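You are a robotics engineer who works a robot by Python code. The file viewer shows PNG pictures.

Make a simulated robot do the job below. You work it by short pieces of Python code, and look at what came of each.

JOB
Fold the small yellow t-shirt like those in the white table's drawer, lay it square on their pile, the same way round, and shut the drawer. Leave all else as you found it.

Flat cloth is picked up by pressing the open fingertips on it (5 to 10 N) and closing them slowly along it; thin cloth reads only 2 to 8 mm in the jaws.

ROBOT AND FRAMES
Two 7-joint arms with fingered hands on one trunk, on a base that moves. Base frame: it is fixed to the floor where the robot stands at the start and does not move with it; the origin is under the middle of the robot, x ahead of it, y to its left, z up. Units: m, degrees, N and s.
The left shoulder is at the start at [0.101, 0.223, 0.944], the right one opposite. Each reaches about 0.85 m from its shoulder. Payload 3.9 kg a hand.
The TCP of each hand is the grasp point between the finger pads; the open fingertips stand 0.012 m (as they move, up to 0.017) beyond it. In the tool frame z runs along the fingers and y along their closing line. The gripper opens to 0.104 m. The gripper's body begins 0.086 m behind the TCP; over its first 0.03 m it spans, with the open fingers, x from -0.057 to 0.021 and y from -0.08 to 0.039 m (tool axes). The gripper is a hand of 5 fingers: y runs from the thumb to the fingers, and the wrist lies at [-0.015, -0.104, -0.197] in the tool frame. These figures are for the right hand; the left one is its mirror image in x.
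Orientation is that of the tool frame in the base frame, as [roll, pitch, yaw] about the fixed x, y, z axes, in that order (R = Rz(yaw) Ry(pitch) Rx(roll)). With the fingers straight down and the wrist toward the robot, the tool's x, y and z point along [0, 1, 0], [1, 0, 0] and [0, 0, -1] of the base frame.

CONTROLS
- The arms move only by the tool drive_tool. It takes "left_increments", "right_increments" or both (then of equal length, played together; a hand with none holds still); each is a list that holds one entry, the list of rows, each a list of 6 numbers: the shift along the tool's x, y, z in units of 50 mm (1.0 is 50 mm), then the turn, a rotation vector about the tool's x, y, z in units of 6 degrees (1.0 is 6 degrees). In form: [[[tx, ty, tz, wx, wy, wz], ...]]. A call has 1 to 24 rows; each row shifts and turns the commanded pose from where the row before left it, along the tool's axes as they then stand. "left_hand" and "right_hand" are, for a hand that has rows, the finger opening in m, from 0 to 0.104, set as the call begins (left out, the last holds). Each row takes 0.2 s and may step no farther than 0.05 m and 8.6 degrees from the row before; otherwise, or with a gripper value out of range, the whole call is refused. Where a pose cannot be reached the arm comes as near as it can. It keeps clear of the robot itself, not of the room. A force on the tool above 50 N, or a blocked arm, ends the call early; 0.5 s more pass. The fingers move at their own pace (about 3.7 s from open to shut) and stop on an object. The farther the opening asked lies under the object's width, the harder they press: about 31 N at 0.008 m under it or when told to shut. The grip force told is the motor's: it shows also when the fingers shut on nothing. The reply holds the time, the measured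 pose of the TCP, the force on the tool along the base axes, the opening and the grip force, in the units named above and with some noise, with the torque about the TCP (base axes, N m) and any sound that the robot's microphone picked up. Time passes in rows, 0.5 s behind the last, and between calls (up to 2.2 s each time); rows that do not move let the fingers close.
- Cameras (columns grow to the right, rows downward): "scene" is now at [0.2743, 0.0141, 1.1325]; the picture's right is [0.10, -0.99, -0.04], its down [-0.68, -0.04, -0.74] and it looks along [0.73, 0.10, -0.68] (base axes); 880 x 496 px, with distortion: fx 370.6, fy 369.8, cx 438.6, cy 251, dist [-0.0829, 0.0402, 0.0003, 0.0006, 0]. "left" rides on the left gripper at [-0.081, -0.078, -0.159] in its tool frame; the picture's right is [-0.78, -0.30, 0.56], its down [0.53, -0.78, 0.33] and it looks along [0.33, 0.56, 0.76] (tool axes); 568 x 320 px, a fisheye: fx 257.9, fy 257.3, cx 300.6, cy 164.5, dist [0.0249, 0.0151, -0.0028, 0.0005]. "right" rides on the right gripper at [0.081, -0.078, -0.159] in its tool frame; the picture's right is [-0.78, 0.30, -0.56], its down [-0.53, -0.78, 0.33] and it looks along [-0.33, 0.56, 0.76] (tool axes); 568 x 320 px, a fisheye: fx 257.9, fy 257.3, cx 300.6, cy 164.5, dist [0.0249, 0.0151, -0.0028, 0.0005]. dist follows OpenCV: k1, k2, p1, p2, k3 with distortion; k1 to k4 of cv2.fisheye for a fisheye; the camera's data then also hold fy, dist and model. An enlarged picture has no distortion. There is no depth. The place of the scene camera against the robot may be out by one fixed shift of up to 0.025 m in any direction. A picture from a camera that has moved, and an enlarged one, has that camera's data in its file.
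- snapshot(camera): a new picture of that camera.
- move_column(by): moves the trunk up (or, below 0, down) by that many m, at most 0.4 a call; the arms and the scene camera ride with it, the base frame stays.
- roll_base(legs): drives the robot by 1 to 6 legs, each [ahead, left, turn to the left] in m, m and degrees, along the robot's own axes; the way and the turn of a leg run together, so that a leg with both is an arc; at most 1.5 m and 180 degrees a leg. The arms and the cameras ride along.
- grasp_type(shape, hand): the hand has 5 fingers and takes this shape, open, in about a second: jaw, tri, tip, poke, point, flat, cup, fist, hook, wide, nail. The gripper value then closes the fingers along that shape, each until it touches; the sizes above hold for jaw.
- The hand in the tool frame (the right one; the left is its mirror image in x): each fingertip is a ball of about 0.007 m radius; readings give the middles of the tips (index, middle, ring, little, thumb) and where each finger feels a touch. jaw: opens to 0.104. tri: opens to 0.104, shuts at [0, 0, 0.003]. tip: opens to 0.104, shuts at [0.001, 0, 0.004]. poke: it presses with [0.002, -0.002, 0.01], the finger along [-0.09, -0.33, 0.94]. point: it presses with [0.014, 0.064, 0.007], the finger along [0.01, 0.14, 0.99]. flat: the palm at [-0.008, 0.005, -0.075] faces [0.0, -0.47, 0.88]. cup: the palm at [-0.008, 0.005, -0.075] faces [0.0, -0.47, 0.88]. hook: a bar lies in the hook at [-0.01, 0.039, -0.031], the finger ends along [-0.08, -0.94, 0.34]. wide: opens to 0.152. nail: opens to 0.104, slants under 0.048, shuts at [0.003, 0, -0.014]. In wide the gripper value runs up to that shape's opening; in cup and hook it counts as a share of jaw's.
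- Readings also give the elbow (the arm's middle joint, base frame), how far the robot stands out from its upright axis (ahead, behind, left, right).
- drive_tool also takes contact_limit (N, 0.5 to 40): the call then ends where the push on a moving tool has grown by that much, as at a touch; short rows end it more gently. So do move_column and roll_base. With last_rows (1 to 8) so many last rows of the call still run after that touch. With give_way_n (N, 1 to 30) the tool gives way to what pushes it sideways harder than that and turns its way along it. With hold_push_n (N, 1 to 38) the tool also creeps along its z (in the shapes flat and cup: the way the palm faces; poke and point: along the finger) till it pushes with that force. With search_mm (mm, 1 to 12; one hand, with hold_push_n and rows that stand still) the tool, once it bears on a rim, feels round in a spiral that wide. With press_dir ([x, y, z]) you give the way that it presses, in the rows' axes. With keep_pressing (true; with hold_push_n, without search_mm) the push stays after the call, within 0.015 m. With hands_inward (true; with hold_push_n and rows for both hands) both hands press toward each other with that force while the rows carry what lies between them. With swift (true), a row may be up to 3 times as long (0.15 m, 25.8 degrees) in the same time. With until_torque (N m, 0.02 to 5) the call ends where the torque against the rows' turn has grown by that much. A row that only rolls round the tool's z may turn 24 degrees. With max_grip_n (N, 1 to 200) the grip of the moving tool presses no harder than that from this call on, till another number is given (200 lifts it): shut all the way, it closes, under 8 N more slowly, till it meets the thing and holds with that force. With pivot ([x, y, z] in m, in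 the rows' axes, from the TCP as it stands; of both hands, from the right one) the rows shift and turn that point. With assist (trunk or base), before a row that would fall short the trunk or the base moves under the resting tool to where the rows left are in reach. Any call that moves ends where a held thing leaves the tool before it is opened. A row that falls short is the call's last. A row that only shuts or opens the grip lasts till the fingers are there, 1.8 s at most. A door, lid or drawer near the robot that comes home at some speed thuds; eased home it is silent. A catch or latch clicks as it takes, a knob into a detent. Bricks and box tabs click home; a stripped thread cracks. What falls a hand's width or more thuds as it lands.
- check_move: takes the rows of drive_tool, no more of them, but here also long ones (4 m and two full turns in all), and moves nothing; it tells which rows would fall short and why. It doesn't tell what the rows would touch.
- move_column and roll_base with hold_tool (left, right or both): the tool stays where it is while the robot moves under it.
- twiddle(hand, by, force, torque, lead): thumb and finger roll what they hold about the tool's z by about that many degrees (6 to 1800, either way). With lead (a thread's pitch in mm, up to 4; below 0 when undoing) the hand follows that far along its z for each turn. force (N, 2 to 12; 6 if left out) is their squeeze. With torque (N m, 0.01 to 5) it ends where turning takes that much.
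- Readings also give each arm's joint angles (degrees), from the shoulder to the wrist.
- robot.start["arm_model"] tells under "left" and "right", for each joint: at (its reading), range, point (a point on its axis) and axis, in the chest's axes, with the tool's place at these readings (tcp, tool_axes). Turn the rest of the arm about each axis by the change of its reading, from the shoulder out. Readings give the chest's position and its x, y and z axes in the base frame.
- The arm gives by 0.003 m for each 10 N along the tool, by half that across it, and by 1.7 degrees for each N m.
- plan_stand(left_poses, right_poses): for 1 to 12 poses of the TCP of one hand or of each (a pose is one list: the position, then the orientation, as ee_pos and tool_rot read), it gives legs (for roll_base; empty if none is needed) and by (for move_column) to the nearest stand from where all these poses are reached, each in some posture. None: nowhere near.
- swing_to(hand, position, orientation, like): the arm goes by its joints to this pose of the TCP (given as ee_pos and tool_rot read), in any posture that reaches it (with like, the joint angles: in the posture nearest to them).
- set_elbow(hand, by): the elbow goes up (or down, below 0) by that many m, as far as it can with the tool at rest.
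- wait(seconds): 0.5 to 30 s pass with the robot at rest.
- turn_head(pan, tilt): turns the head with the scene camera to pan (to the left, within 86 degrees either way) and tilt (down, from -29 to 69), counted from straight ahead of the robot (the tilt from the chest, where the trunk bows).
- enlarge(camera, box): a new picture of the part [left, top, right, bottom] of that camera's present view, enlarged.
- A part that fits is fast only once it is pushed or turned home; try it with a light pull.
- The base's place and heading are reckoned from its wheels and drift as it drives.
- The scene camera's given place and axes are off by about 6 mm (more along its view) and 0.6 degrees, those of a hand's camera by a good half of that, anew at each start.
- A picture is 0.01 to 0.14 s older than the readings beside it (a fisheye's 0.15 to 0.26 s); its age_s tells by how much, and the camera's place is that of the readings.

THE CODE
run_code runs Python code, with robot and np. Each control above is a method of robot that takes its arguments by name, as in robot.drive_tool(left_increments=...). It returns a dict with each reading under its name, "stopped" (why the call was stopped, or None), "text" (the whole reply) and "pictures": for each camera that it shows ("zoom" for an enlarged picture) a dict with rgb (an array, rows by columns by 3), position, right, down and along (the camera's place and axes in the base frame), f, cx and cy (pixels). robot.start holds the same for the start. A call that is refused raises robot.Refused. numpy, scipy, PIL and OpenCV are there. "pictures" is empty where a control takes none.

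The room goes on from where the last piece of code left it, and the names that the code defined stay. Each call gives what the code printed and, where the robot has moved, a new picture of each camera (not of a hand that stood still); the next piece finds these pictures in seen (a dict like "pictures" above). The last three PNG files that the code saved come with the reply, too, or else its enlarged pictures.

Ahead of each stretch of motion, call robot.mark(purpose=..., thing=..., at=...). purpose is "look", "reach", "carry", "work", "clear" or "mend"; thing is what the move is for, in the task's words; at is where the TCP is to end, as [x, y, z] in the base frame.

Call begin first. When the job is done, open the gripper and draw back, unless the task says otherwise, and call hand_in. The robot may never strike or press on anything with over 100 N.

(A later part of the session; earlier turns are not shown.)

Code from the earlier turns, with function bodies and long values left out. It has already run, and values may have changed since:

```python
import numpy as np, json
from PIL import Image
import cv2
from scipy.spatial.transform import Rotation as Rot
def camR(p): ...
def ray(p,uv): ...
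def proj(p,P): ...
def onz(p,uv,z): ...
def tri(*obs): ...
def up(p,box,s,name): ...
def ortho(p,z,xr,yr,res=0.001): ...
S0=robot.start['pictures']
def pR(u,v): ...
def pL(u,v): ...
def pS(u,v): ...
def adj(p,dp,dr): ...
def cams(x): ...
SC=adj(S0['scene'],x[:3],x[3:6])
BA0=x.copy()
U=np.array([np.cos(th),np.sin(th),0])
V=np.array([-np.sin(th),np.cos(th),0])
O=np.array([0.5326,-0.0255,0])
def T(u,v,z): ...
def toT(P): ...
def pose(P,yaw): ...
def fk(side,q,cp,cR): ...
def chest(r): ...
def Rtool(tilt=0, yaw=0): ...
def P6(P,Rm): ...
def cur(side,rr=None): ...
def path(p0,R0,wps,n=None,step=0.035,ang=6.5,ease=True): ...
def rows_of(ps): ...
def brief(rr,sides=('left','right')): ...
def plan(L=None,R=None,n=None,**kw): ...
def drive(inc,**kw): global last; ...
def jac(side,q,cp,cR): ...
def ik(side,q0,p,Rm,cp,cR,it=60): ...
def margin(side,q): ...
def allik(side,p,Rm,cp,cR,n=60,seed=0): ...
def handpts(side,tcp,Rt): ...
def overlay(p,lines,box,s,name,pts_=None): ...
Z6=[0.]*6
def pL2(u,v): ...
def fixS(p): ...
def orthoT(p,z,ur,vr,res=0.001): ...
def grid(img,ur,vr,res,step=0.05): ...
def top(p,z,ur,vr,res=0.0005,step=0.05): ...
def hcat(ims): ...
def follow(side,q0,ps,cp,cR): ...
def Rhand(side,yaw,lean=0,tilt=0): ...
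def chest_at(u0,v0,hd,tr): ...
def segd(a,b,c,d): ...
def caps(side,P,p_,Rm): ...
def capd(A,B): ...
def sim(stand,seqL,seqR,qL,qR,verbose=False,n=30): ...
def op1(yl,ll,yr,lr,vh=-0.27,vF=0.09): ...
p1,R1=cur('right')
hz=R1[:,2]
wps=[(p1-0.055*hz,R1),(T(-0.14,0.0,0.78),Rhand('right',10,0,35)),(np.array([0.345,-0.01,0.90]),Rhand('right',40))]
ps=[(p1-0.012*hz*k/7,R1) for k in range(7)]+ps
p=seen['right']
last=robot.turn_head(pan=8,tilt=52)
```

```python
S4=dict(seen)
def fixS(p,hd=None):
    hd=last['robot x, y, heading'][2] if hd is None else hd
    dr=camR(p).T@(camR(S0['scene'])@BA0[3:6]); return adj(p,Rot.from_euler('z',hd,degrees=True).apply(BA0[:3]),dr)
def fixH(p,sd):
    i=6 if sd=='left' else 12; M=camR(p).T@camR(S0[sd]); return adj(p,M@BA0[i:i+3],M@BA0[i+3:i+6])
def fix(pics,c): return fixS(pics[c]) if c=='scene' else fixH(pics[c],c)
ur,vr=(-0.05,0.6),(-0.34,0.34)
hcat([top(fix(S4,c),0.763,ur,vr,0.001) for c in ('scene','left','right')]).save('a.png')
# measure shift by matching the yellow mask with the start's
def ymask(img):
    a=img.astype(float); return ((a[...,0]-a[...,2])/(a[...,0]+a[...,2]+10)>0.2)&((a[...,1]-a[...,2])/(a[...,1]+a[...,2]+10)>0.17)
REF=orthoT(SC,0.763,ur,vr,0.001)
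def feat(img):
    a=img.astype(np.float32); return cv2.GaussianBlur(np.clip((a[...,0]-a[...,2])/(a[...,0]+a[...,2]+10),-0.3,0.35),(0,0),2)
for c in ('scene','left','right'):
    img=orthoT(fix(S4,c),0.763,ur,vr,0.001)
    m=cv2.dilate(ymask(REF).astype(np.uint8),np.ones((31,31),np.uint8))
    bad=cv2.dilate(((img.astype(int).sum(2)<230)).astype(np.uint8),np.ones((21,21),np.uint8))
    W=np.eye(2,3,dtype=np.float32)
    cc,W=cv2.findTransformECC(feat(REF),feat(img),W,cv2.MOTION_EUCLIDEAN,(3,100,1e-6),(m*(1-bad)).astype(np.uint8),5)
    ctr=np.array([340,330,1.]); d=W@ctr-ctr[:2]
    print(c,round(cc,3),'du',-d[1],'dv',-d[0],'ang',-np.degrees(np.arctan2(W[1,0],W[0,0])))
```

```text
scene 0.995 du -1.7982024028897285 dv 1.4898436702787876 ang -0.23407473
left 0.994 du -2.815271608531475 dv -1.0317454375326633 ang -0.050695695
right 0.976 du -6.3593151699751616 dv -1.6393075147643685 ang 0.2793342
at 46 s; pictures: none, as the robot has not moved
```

```python
O=O-0.003*U
print(last['right_fingertips'])
FT=np.array(last['right_fingertips']); FT[:4,1]+=0.005; FT[4,1]-=0.005
def tipsT(sd,p_,Rm,F=FT):
    F=F*np.array([1 if sd=='right' else -1,1,1]); return np.array([toT(p_+Rm@f) for f in F])
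RL=Rhand('left',-80,20,3); RR=Rhand('right',65,6,1)
gL=T(0.450,-0.088,0.775); gR=T(0.073,-0.088,0.775)
print(tipsT('left',gL,RL)); print(tipsT('right',gR,RR))
cp,cR=chest(last)
def op1(vh=-0.27,vF=0.08):
    RLh=Rhand('left',-80,32,3);RRh=Rhand('right',60,12,1)
    L=[(gL+[0,0,0.06],RL),(gL,RL),(T(0.44,-0.15,0.95),RLh),(T(0.42,vh,1.13),RLh),(T(0.42,(vh+vF)/2,0.95),RLh),(T(0.42,vF,0.78),Rhand('left',-80,15,-10))]
    R=[(gR+[0,0,0.06],RR),(gR,RR),(T(0.063,-0.15,0.95),RRh),(T(0.043,vh,1.13),RRh),(T(0.043,(vh+vF)/2,0.95),RRh),(T(0.043,vF,0.78),Rhand('right',55,6,10))]
    return L,R
L_,R_=op1()
res,out=sim((cp,cR),L_,R_,last['left_joint angles'],last['right_joint angles'],True)
print(res.min(0))
pl=[cur('left')]+L_; pr=[cur('right')]+R_
print(robot.check_move(left_increments=[rows_of(pl)],right_increments=[rows_of(pr)])['text'])
```

```text
[[0.0061, 0.0265, 0.0041], [-0.0111, 0.0275, 0.0046], [-0.0279, 0.0276, 0.0006], [-0.0412, 0.0286, -0.0118], [-0.0003, -0.0275, 0.0022]]
[[ 0.4507 -0.12    0.7706]
 [ 0.4669 -0.1182  0.7761]
 [ 0.4811 -0.1156  0.7856]
 [ 0.4893 -0.1145  0.8018]
 [ 0.446  -0.0559  0.7714]]
[[ 0.0812 -0.057   0.7708]
 [ 0.0972 -0.0633  0.7722]
 [ 0.1119 -0.0702  0.7779]
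 [ 0.1231 -0.0745  0.7916]
 [ 0.0598 -0.1177  0.7723]]
[  0.      0.     47.866  25.535   0.168   0.121   0.223  49.866 118.465] qL [ 86.  27. -95.  50. 115. -39. -66.] qR [ 78.  19. -93. 118.  51. -58.  26.] elL [0.13 0.17 1.08]
[  0.      0.     40.208  30.154   0.168   0.124   0.272  42.208 113.846] qL [ 79.  24. -92.  42. 117. -37. -74.] qR [ 71.  19. -97. 114.  43. -53.  25.] elL [0.12 0.15 1.04]
[  0.      0.     39.616  11.882   0.149   0.14    0.131  66.918 132.118] qL [ 103.   27. -107.   67.   98.  -31.  -39.] qR [ 91.  28. -83. 132.  62. -69.  31.] elL [0.13 0.17 1.17]
[  0.      0.     27.729  17.93    0.149   0.175   0.078  43.015 126.07 ] qL [ 115.    5. -100.   43.  107.  -51.  -41.] qR [109.  49. -63. 126. 104. -78.   8.] elL [0.11 0.04 1.24]
[  0.      0.     37.629  13.156   0.149   0.118   0.101  77.962 130.844] qL [ 105.   37. -109.   78.   96.  -30.  -38.] qR [ 96.  17. -87. 131.  59. -71.  43.] elL [0.11 0.22 1.17]
[  0.      0.     42.384  14.398   0.132   0.081   0.248  54.474 102.215] qL [  87.   41. -105.   54.  117.  -45.  -69.] qR [  70.   -9. -105.  102.   21.  -61.   58.] elL [0.1  0.24 1.09]
[  0.       0.      27.7288   9.8226   0.1196   0.0808   0.0664  42.2085 102.2148]
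every row is in reach
left fingertips at the last pose, as now bent (base frame): [[0.932, 0.115, 0.767], [0.947, 0.121, 0.771], [0.962, 0.127, 0.779], [0.971, 0.131, 0.801], [0.881, 0.218, 0.789]]
right fingertips at the last pose, as now bent (base frame): [[0.551, 0.09, 0.78], [0.567, 0.085, 0.782], [0.583, 0.08, 0.788], [0.595, 0.075, 0.801], [0.541, 0.038, 0.773]]
at 46 s; pictures: scene
```

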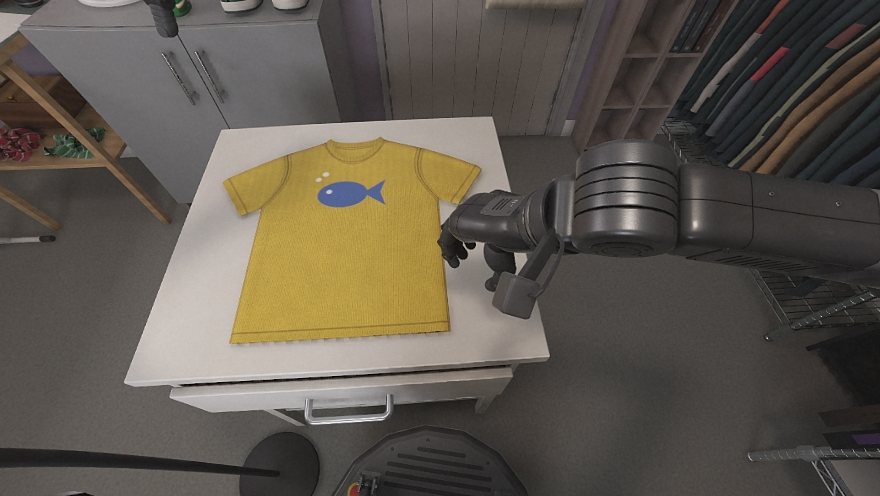

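```python
RR=Rhand('right',70,6,0)
gL=T(0.450,-0.088,0.775); gR=T(0.072,-0.088,0.775)
inc=plan(L=[(gL-0.07*RL[:,2],RL),(gL-0.012*RL[:,2],RL)],R=[(gR-0.06*RR[:,2]-0.015*V,RR),(gR-0.012*RR[:,2],RR)])
print(len(inc['left_increments'][0]),robot.check_move(**inc)['text'].split('\n')[0])
robot.mark(purpose='reach',thing='yellow t-shirt',at=gL.tolist())
drive(inc,left_hand=0.05,right_hand=0.05)
for sd in ('left','right'): print(np.array([toT(cur(sd)[0]+cur(sd)[1]@f) for f in last[sd+'_fingertips']]))
```

```text
14 every row is in reach
t 49.7 stopped None base [0.3012, -0.206, 4.0] chest [0.2947, -0.2052, 1.131]
  left T [ 0.4446 -0.0887  0.7875] rot [177.1, -20.0, 26.1] F [0.0, -0.7, -0.2] gap 0.0497 gf 0.1 elbowT [0.1214 0.1661 1.053 ] q [80.0, 26.6, -91.7, 48.5, 112.1, -36.8, -68.3]
  right T [ 0.0708 -0.0876  0.7868] rot [-179.9, 6.1, 176.0] F [0.2, -0.2, -0.2] gap 0.0481 gf 0.1 elbowT [-0.0178 -0.4818  1.013 ] q [73.4, 19.1, -96.6, 114.4, 48.7, -52.6, 19.5]
  | left joints allow a turn about the tool's z of: [20.0, -10.0]
  | right joints allow a turn about the tool's z of: [80.0, -190.0]
[[ 0.4451 -0.1215  0.783 ]
 [ 0.4609 -0.119   0.7887]
 [ 0.4751 -0.1174  0.7985]
 [ 0.4852 -0.1162  0.8157]
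 [ 0.4411 -0.0562  0.7831]]
[[ 0.0767 -0.0558  0.782 ]
 [ 0.0926 -0.0613  0.7837]
 [ 0.1079 -0.0665  0.7898]
 [ 0.1213 -0.0698  0.8033]
 [ 0.0595 -0.1186  0.7837]]
at 50 s; pictures: scene, right, left
```

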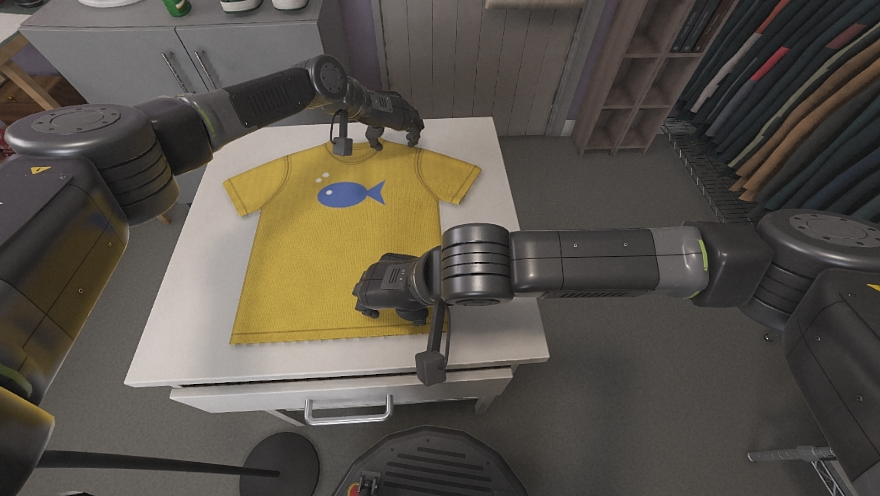

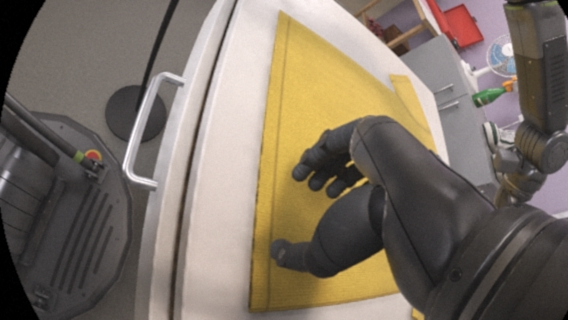

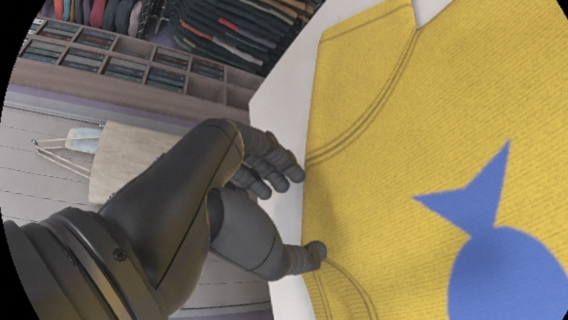

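```python
def still(n,sides=('left','right')): return {s+'_increments':[[Z6]*n] for s in sides}
def tips(sd): return np.array([toT(cur(sd)[0]+cur(sd)[1]@f) for f in last[sd+'_fingertips']])
robot.mark(purpose='work',thing='yellow t-shirt',at=gL.tolist())
drive(still(8),hold_push_n=7)
print(tips('left'));print(tips('right'))
```

```text
t 51.5 stopped None base [0.3012, -0.206, 4.0] chest [0.2925, -0.2061, 1.1312]
  left T [ 0.4496 -0.0893  0.7735] rot [177.2, -20.0, 26.1] F [-2.7, -1.7, 8.2] gap 0.0501 gf 0.1 elbowT [0.1211 0.1505 1.041 ] q [77.8, 23.7, -89.3, 42.5, 113.4, -37.8, -73.0]
  right T [ 0.0723 -0.0878  0.7736] rot [179.6, 6.2, 176.0] F [0.7, -0.3, 7.7] gap 0.0497 gf 0.1 elbowT [-0.022  -0.4817  1.005 ] q [71.8, 19.1, -97.2, 112.6, 47.4, -50.8, 18.5]
  | left_mean force: [-0.48, -0.84, 1.72]
  | left_touch: [-, -, -, -, [-0.0033, -0.0367, 0.0122]]
  | right_mean force: [0.47, -0.17, 2.62]
  | left joints allow a turn about the tool's z of: [10.0, -10.0]
  | right joints allow a turn about the tool's z of: [90.0, -190.0]
[[ 0.4501 -0.1221  0.7689]
 [ 0.4659 -0.1197  0.7747]
 [ 0.4802 -0.118   0.7844]
 [ 0.4902 -0.1168  0.8017]
 [ 0.4461 -0.0569  0.7692]]
[[ 0.0782 -0.056   0.7691]
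 [ 0.094  -0.0615  0.7708]
 [ 0.1093 -0.0667  0.7769]
 [ 0.1227 -0.0701  0.7905]
 [ 0.061  -0.1188  0.7702]]
at 52 s; pictures: scene, right, left
```

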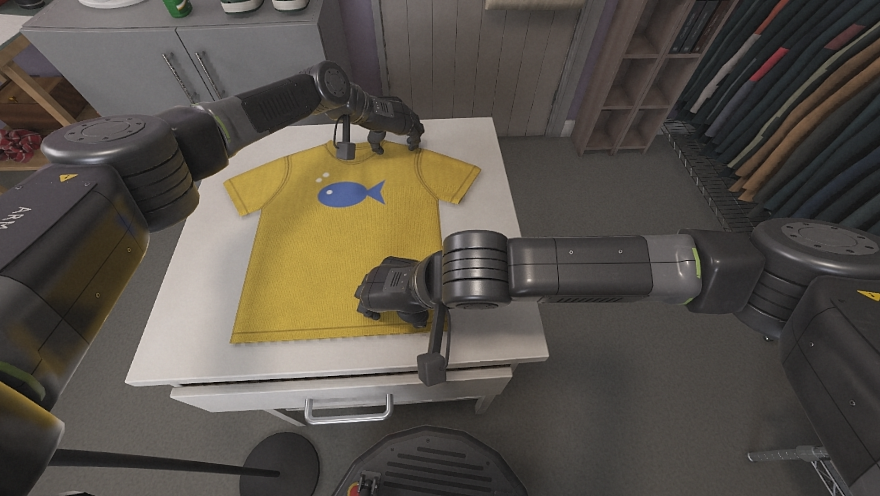

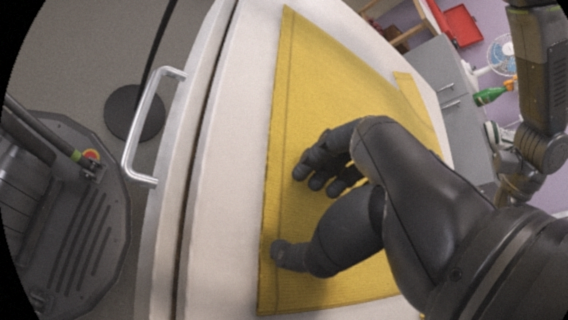

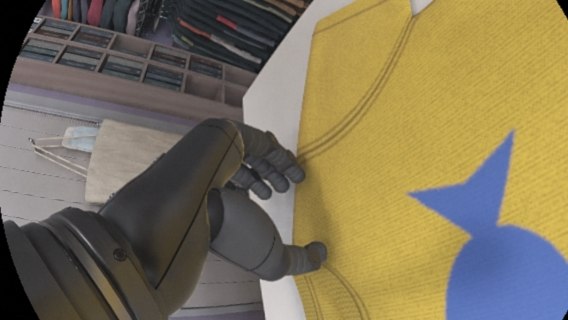

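```python
drive(still(11),hold_push_n=7,left_hand=0.0,right_hand=0.0)
print(tips('left'));print(tips('right'))
```

```text
t 56.3 stopped None base [0.3012, -0.206, 4.0] chest [0.2933, -0.2059, 1.1311]
  left T [ 0.4516 -0.0896  0.7747] rot [176.8, -20.2, 26.2] F [0.9, -1.9, 7.4] gap 0.0 gf 30.8 elbowT [0.1211 0.1505 1.04  ] q [77.7, 23.8, -88.7, 42.4, 113.7, -37.8, -73.6]
  right T [ 0.0725 -0.0872  0.7743] rot [179.7, 6.2, 176.0] F [1.0, 0.3, 7.3] gap 0.0 gf 31.5 elbowT [-0.0207 -0.481   1.005 ] q [71.9, 19.0, -97.1, 112.7, 47.4, -51.1, 18.6]
  | left_mean force: [0.77, -1.59, 7.61]
  | right_mean force: [1.23, 0.47, 7.02]
  | left joints allow a turn about the tool's z of: [10.0, -10.0]
  | right joints allow a turn about the tool's z of: [90.0, -190.0]
[[ 0.4476 -0.0945  0.7678]
 [ 0.4645 -0.0895  0.7733]
 [ 0.477  -0.0853  0.7823]
 [ 0.4868 -0.084   0.8006]
 [ 0.4501 -0.0796  0.77  ]]
[[ 0.0695 -0.078   0.77  ]
 [ 0.0862 -0.0881  0.7702]
 [ 0.0984 -0.0976  0.7782]
 [ 0.1114 -0.1003  0.7902]
 [ 0.071  -0.0959  0.77  ]]
at 56 s; pictures: scene, right, left
```

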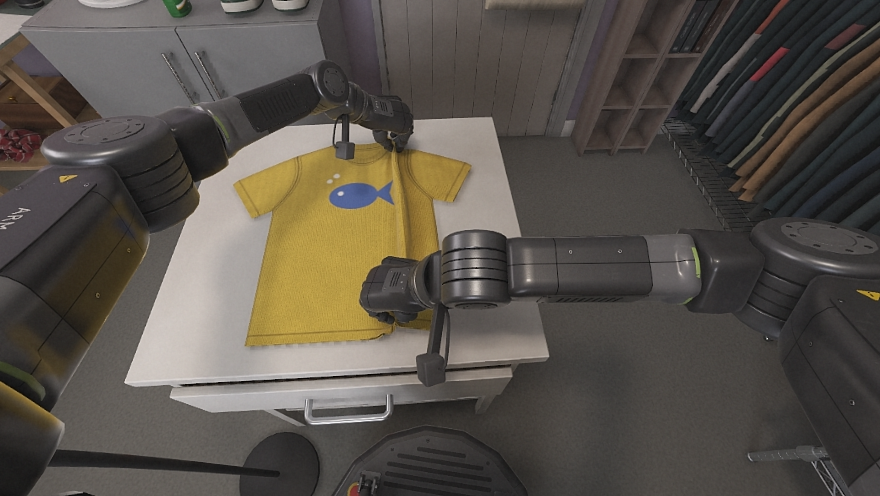

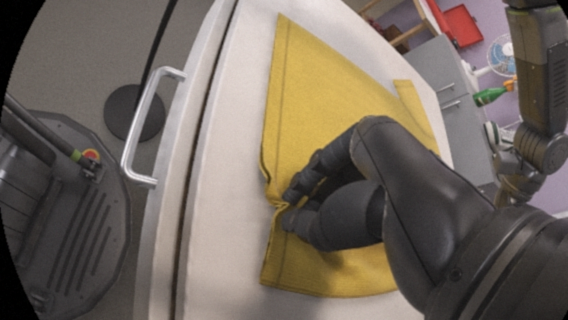

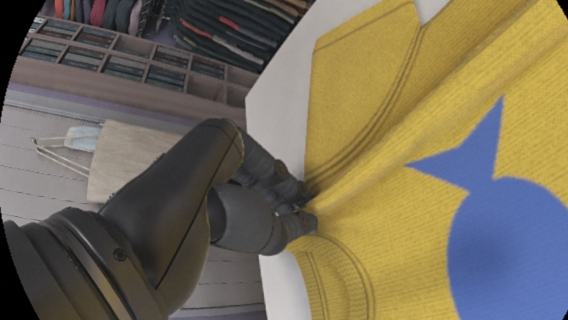

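```python
robot.mark(purpose='work',thing='yellow t-shirt',at=T(0.42,-0.27,1.13).tolist())
RLm=Rhand('left',-80,23,3); RRm=Rhand('right',68,8,0)
drive(plan(L=[(T(0.448,-0.095,0.85),RLm)],R=[(T(0.070,-0.095,0.85),RRm)],n=7))
up(robot.snapshot(camera='right')['pictures']['right'],(180,60,420,320),4,'a.png')
```

```text
t 58.2 stopped None base [0.3012, -0.206, 4.0] chest [0.2952, -0.2053, 1.1297]
  left T [ 0.4471 -0.0938  0.8452] rot [177.3, -22.4, 26.0] F [-0.5, -0.9, -0.5] gap 0.0 gf 31.1 elbowT [0.1249 0.1817 1.087 ] q [86.9, 29.6, -94.6, 56.4, 107.6, -37.3, -59.4]
  right T [ 0.0699 -0.0959  0.8464] rot [-179.8, 7.5, 174.4] F [1.0, -0.1, -0.6] gap 0.0 gf 31.1 elbowT [-0.0109 -0.4901  1.042 ] q [78.9, 20.2, -91.4, 120.6, 53.5, -59.6, 22.6]
  | left joints allow a turn about the tool's z of: [30.0, -10.0]
  | right joints allow a turn about the tool's z of: [70.0, -200.0]
at 59 s; pictures: scene, right, left, a.png
```

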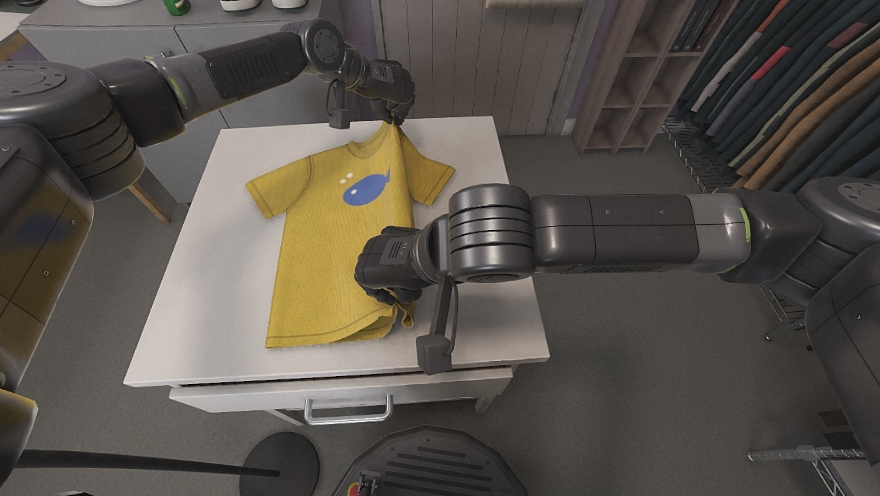

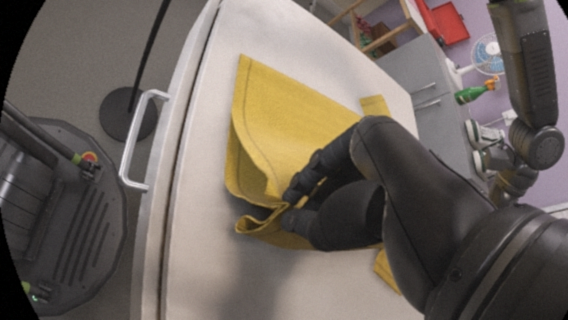

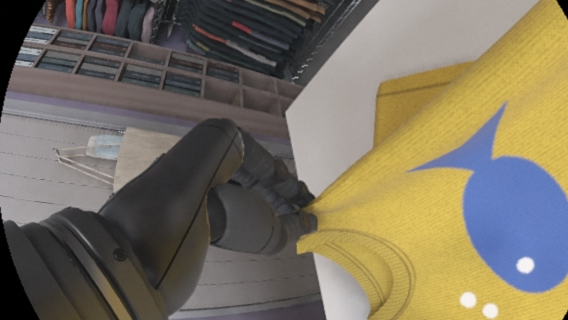

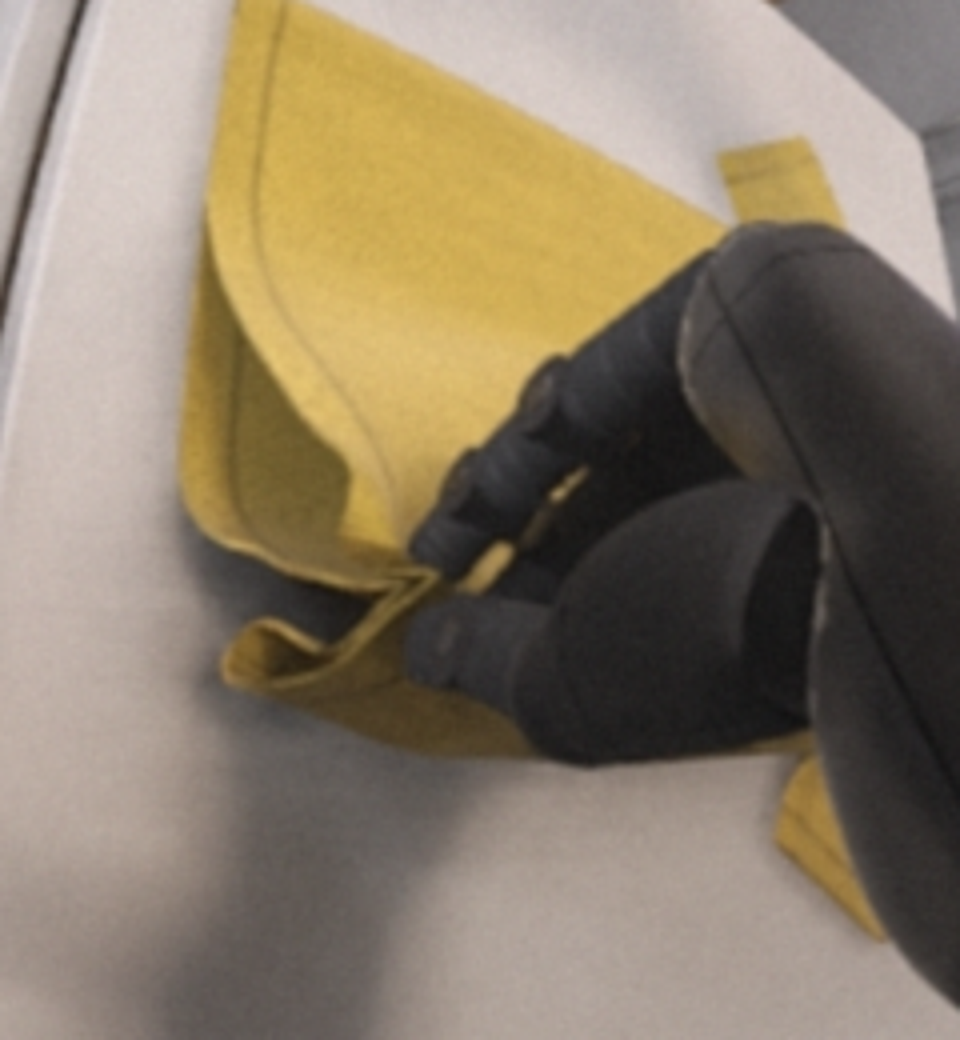

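```python
RLh=Rhand('left',-80,32,3);RRh=Rhand('right',62,12,0)
inc=plan(L=[(T(0.438,-0.165,0.99),Rhand('left',-80,29,3)),(T(0.424,-0.255,1.125),RLh)],R=[(T(0.060,-0.165,0.99),Rhand('right',65,10,0)),(T(0.046,-0.255,1.125),RRh)],n=20)
print(robot.check_move(**inc)['text'].split('\n')[0])
drive(inc)
```

```text
every row is in reach
t 63.9 stopped None base [0.3012, -0.206, 4.0] chest [0.2947, -0.207, 1.1307]
  left T [ 0.4226 -0.2556  1.1243] rot [176.7, -32.4, 26.4] F [-0.7, -1.4, 0.0] gap 0.0 gf 30.8 elbowT [0.118  0.0681 1.232 ] q [113.2, 9.1, -94.3, 49.0, 99.6, -51.4, -37.6]
  right T [ 0.044  -0.2541  1.1252] rot [180.0, 12.1, 168.4] F [0.8, -0.2, -0.6] gap 0.0 gf 30.9 elbowT [-0.1045 -0.5972  1.196 ] q [108.2, 45.1, -62.2, 126.2, 102.9, -79.0, 9.5]
  | left joints allow a turn about the tool's z of: [20.0, -120.0]
  | right joints allow a turn about the tool's z of: [200.0, -180.0]
at 64 s; pictures: scene, right, left
```

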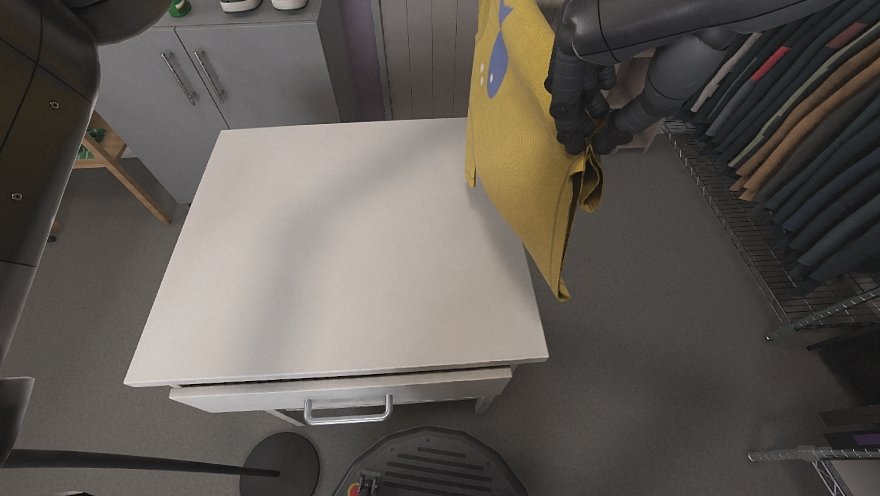

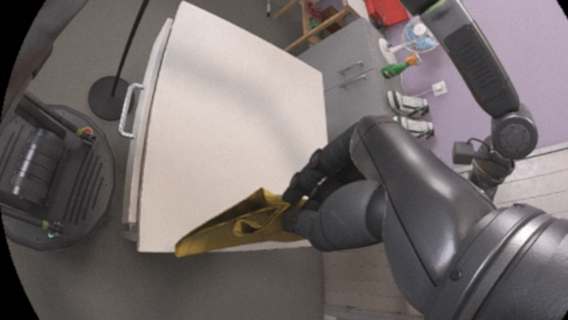

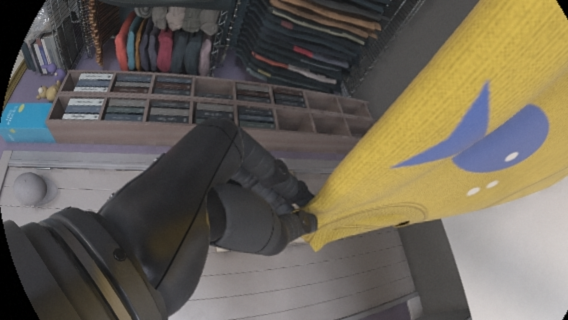

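```python
cp,cR=chest(last)
uL,uR=0.420,0.042
prof=[(-0.15,1.015,0.3),(-0.03,0.895,0.65),(0.04,0.83,0.85),(0.095,0.787,1.0)]
L_=[(T(uL,v,z),Rhand('left',-80,32-16*s,3+12*s)) for v,z,s in prof]
R_=[(T(uR,v,z),Rhand('right',62,12-6*s,-8*s)) for v,z,s in prof]
res,out=sim((cp,cR),L_,R_,last['left_joint angles'],last['right_joint angles'],True)
inc=plan(L=L_,R=R_,n=24)
print(robot.check_move(**inc)['text'].split('\n')[0])
```

```text
[  0.      0.     52.514  13.434   0.157   0.135   0.08   69.141 130.566] qL [103.  30. -94.  69. 101. -43. -42.] qR [102.  27. -77. 131.  79. -73.  30.] elL [0.12 0.18 1.17]
[  0.      0.     48.313  25.551   0.105   0.072   0.144  68.917 117.051] qL [ 85.  45. -86.  69. 116. -41. -69.] qR [ 91.   3. -93. 117.  58. -70.  43.] elL [0.09 0.26 1.09]
[  0.      0.     36.475  12.749   0.085   0.047   0.197  58.471 102.127] qL [ 74.  47. -79.  58. 128. -47. -89.] qR [ 84. -10. -99. 102.  53. -67.  44.] elL [0.07 0.28 1.05]
[ 0.     0.    29.114  2.844  0.07   0.046  0.219 43.647 87.546] qL [  69.   45.  -73.   44.  135.  -56. -103.] qR [  79.  -20. -103.   88.   52.  -63.   42.] elL [0.07 0.27 1.03]
every row is in reach
at 65 s; pictures: scene
```

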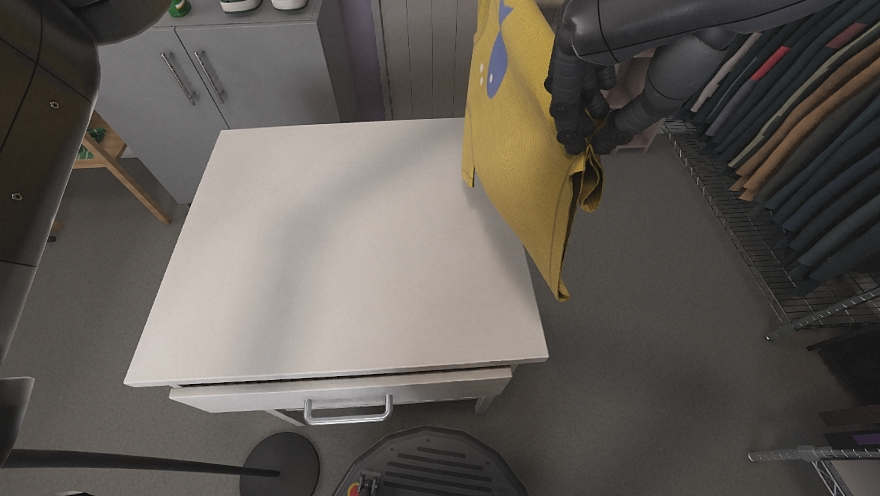

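```python
prof=[(-0.15,1.017,0.3),(-0.035,0.897,0.65)]
L_=[(T(uL,v,z),Rhand('left',-80,32-14*s,3)) for v,z,s in prof]
R_=[(T(uR,v,z),Rhand('right',62,12-6*s,-3*s)) for v,z,s in prof]
robot.mark(purpose='work',thing='yellow t-shirt',at=T(uL,0.09,0.787).tolist())
drive(plan(L=L_,R=R_,n=20))
```

```text
t 69.8 stopped None base [0.3012, -0.206, 4.0] chest [0.2944, -0.2045, 1.1313]
  left T [ 0.4194 -0.0348  0.898 ] rot [177.3, -22.8, 26.2] F [-0.2, -0.7, -0.4] gap 0.0 gf 30.8 elbowT [0.1013 0.251  1.12  ] q [92.9, 42.7, -96.0, 72.3, 105.3, -39.7, -53.7]
  right T [ 0.0437 -0.0352  0.8973] rot [-178.0, 8.3, 168.1] F [0.9, -0.2, -0.1] gap 0.0 gf 30.6 elbowT [ 0.0296 -0.4154  1.1   ] q [89.4, 5.7, -92.1, 120.5, 54.6, -69.3, 43.6]
  | left joints allow a turn about the tool's z of: [70.0, -10.0]
  | right joints allow a turn about the tool's z of: [90.0, -140.0]
at 70 s; pictures: scene, right, left
```

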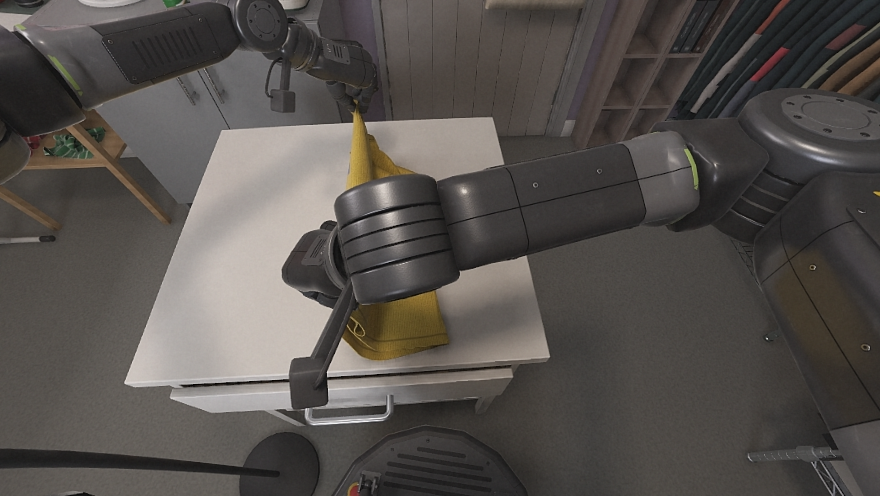

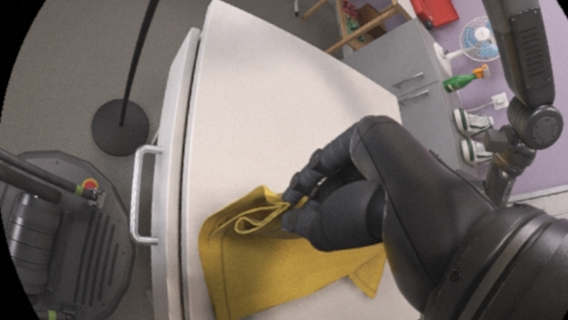

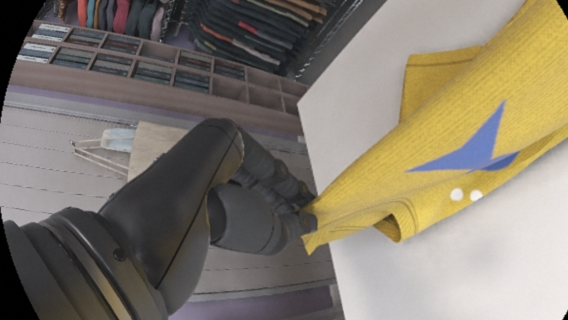

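```python
ur,vr=(-0.05,0.56),(-0.32,0.2)
hcat([top(fix(seen,c),0.763,ur,vr,0.001) for c in ('scene','left','right')]).save('a.png')
cp,cR=chest(last)
prof=[(0.035,0.835,0.85),(0.092,0.786,1.0)]
L_=[(T(uL,v,z),Rhand('left',-80,32-14*s,3+30*(s-0.65)*0.6)) for v,z,s in prof]
R_=[(T(uR,v,z),Rhand('right',60,12-6*s,-3*s)) for v,z,s in prof]
res,out=sim((cp,cR),L_,R_,last['left_joint angles'],last['right_joint angles'],True)
```

```text
[  0.      0.     44.534  16.145   0.097   0.054   0.195  64.096 106.899] qL [ 80.  48. -87.  64. 119. -42. -77.] qR [ 82.  -7. -98. 107.  47. -67.  47.] elL [0.08 0.28 1.07]
[ 0.     0.    34.014  6.515  0.092  0.04   0.228 51.654 92.711] qL [ 72.  48. -80.  52. 130. -49. -96.] qR [  76.  -16. -103.   93.   43.  -63.   46.] elL [0.07 0.28 1.04]
at 70 s; pictures: a.png
```

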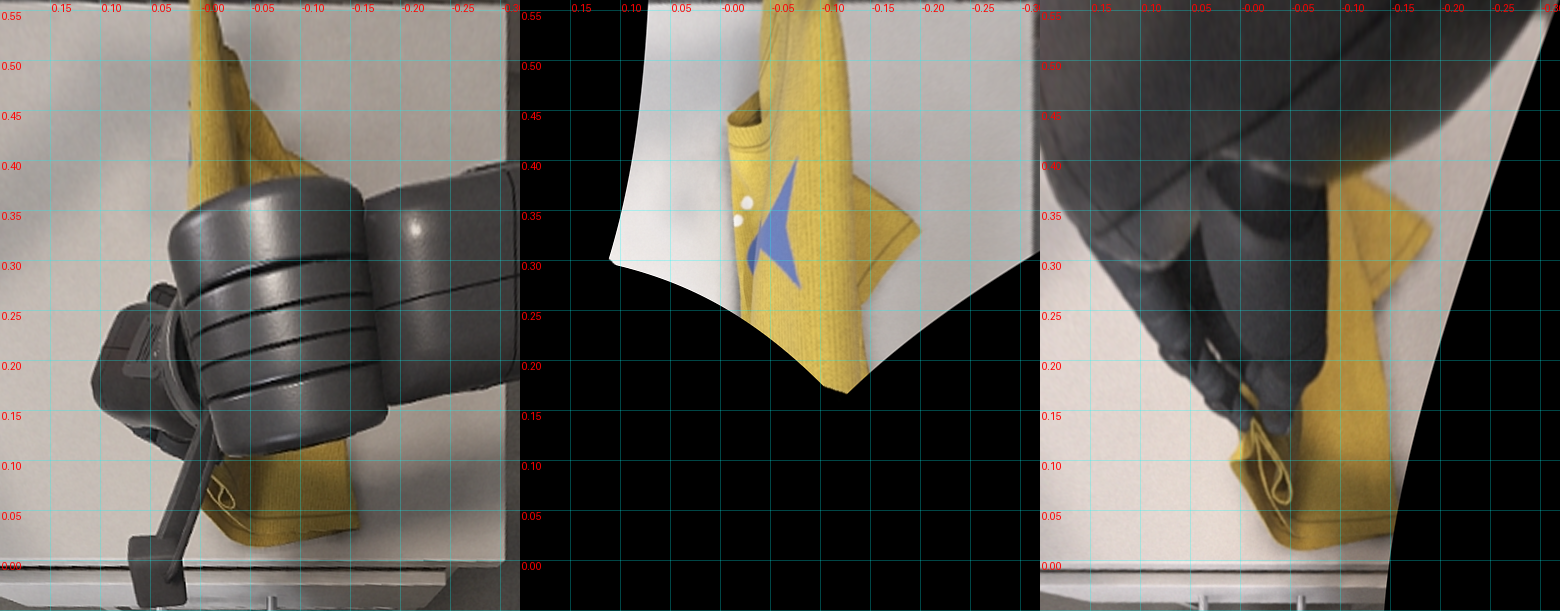

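```python
def swivel(side,q,dz,cp,cR):
    q=np.array(q,float); a,b,P,J=jac(side,q,cp,cR); z0=P[3][2]
    for _ in range(200):
        a_,b_,P,J=jac(side,q,cp,cR); n=np.linalg.svd(J)[2][-1]
        z1=jac(side,q+n*0.5,cp,cR)[2][3][2]
        q=q+n*np.sign((z1-P[3][2])*dz)*1.0; q,e,P=ik(side,q,a,b,cp,cR)
        if (P[3][2]-z0-dz)*np.sign(dz)>0: break
    return q
prof=[(0.045,0.838,0.85),(0.125,0.787,1.0)]
L_=[(T(uL,v,z),Rhand('left',-78,32-14*s,3+30*(s-0.65)*0.4)) for v,z,s in prof]
R_=[(T(uR+0.001,v-0.012*s,z),Rhand('right',58,12-6*s,0)) for v,z,s in prof]
for dz in (0.0,0.04,0.07):
    q=swivel('left',last['left_joint angles'],dz,cp,cR) if dz else last['left_joint angles']
    print(dz,np.round(q)); res,out=sim((cp,cR),L_,R_,q,last['right_joint angles'],True)
print(robot.check_move(**plan(L=L_,R=R_,n=16))['text'].split('\n')[0])
```

```text
0.0 [ 93.  43. -96.  72. 105. -40. -54.]
[  0.      0.     46.9    17.135   0.099   0.052   0.194  65.893 108.771] qL [ 82.  49. -89.  66. 117. -40. -73.] qR [ 81.  -6. -98. 109.  43. -67.  50.] elL [0.08 0.28 1.08]
[ 0.     0.    34.804  4.205  0.087  0.032  0.229 51.929 90.645] qL [ 72.  50. -81.  52. 129. -48. -95.] qR [  74.  -19. -103.   91.   39.  -62.   50.] elL [0.06 0.29 1.05]
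0.04 [ 103.   41. -115.   72.  122.  -32.  -60.]
[  0.      0.     33.015  17.135   0.102   0.066   0.194  65.893 108.771] qL [  91.   48. -106.   66.  131.  -35.  -79.] qR [ 81.  -6. -98. 109.  43. -67.  50.] elL [0.08 0.28 1.11]
[ 0.     0.    22.345  4.205  0.091  0.041  0.229 51.928 90.645] qL [ 79.  50. -96.  52. 142. -45. -99.] qR [  74.  -19. -103.   91.   39.  -62.   50.] elL [0.07 0.29 1.07]
0.07 [ 110.   37. -128.   72.  138.  -26.  -69.]
[  0.      0.     20.049  17.135   0.104   0.079   0.194  65.894 108.771] qL [  97.   46. -118.   66.  144.  -32.  -86.] qR [ 81.  -6. -98. 109.  43. -67.  50.] elL [0.09 0.27 1.13]
[ 0.     0.    11.547  4.205  0.092  0.051  0.229 51.929 90.645] qL [  85.   50. -108.   52.  152.  -43. -104.] qR [  74.  -19. -103.   91.   39.  -62.   50.] elL [0.08 0.29 1.08]
every row is in reach
at 73 s; pictures: scene
```

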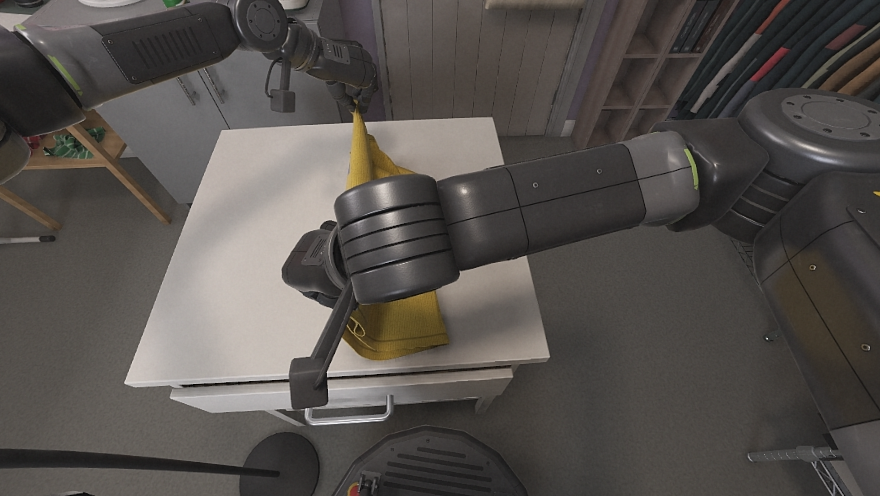

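```python
L_=[(T(uL,0.045,0.838),Rhand('left',-80,16,0)),(T(uL,0.123,0.786),Rhand('left',-80,10,-1))]
R_=[(T(uR+0.001,0.035,0.838),Rhand('right',58,7,0)),(T(uR+0.001,0.110,0.786),Rhand('right',56,6,0))]
res,out=sim((cp,cR),L_,R_,last['left_joint angles'],last['right_joint angles'],True)
inc=plan(L=L_,R=R_,n=18); t=robot.check_move(**inc)['text'].split('\n')[0]; print(t,res.min(0))
if res[:,5].min()>0.045 and t.startswith('every'):
    robot.mark(purpose='work',thing='yellow t-shirt',at=L_[-1][0].tolist())
    drive(inc)
    hcat([top(fix(seen,c),0.763,ur,vr,0.001) for c in ('scene',)]).save('a.png')
```

```text
[  0.      0.     48.37   17.055   0.097   0.069   0.194  60.861 108.752] qL [ 85.  45. -92.  61. 116. -47. -70.] qR [ 81.  -6. -98. 109.  43. -68.  50.] elL [0.09 0.26 1.09]
[ 0.     0.    39.45   4.35   0.076  0.066  0.229 41.583 91.195] qL [ 79.  43. -88.  42. 125. -58. -87.] qR [  74.  -19. -103.   91.   38.  -64.   52.] elL [0.09 0.26 1.06]
every row is in reach [ 0.      0.     39.45    4.35    0.0757  0.0638  0.1512 41.5829 91.1955]
t 76.8 stopped None base [0.3012, -0.206, 4.0] chest [0.294, -0.2031, 1.1307]
  left T [0.4204 0.1235 0.7854] rot [-179.0, -10.1, 26.1] F [-0.2, -0.6, 0.0] gap 0.0 gf 30.9 elbowT [0.0897 0.2575 1.061 ] q [78.7, 43.6, -87.7, 43.1, 124.0, -57.7, -86.2]
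  right T [0.0435 0.1096 0.7857] rot [179.9, 6.3, 162.0] F [0.7, -0.4, 0.2] gap 0.0 gf 31.1 elbowT [-0.0176 -0.2767  0.95  ] q [59.2, -16.6, -92.2, 92.0, 28.6, -72.9, 38.4]
  | left joints allow a turn about the tool's z of: [10.0, -30.0]
  | right joints allow a turn about the tool's z of: [10.0, -60.0]
at 77 s; pictures: scene, right, left, a.png
```

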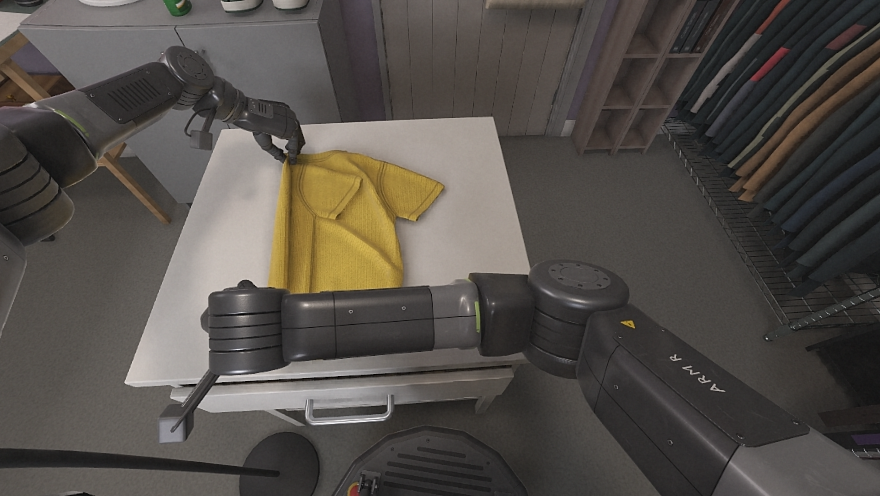

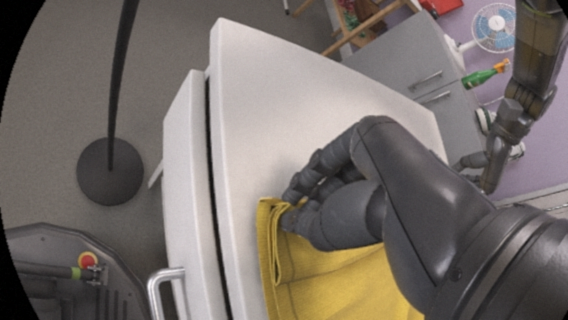

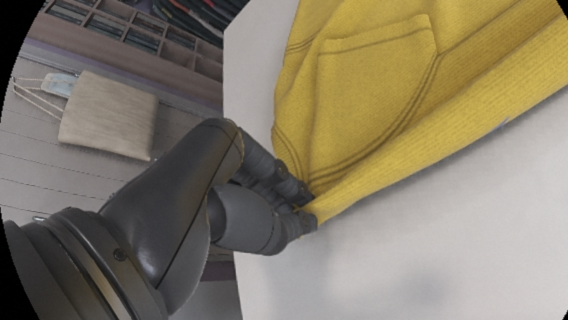

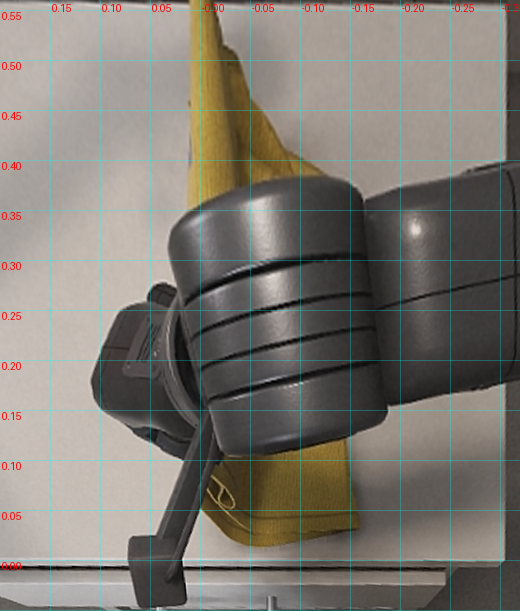

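```python
def zoomT(ur,vr,z=0.763,m=8):
    p=robot.snapshot(camera='scene')['pictures']['scene']
    uv=proj(fixS(p),[T(u,v,z) for u in ur for v in vr])
    box=[max(0,uv[:,0].min()-m),max(0,uv[:,1].min()-m),min(880,uv[:,0].max()+m),min(496,uv[:,1].max()+m)]
    return robot.enlarge(camera='scene',box=[int(b) for b in box])['pictures']['zoom']
ur,vr=(-0.02,0.50),(-0.27,0.18)
zq=zoomT(ur,vr)
top(fixS(zq),0.763,ur,vr,0.0005).save('a.png')
zr_=robot.enlarge(camera='right',box=[200,170,420,320])['pictures']['zoom']
Image.fromarray(zr_['rgb']).save('b.png')
```

```text
at 77 s; pictures: a.png, b.png
```

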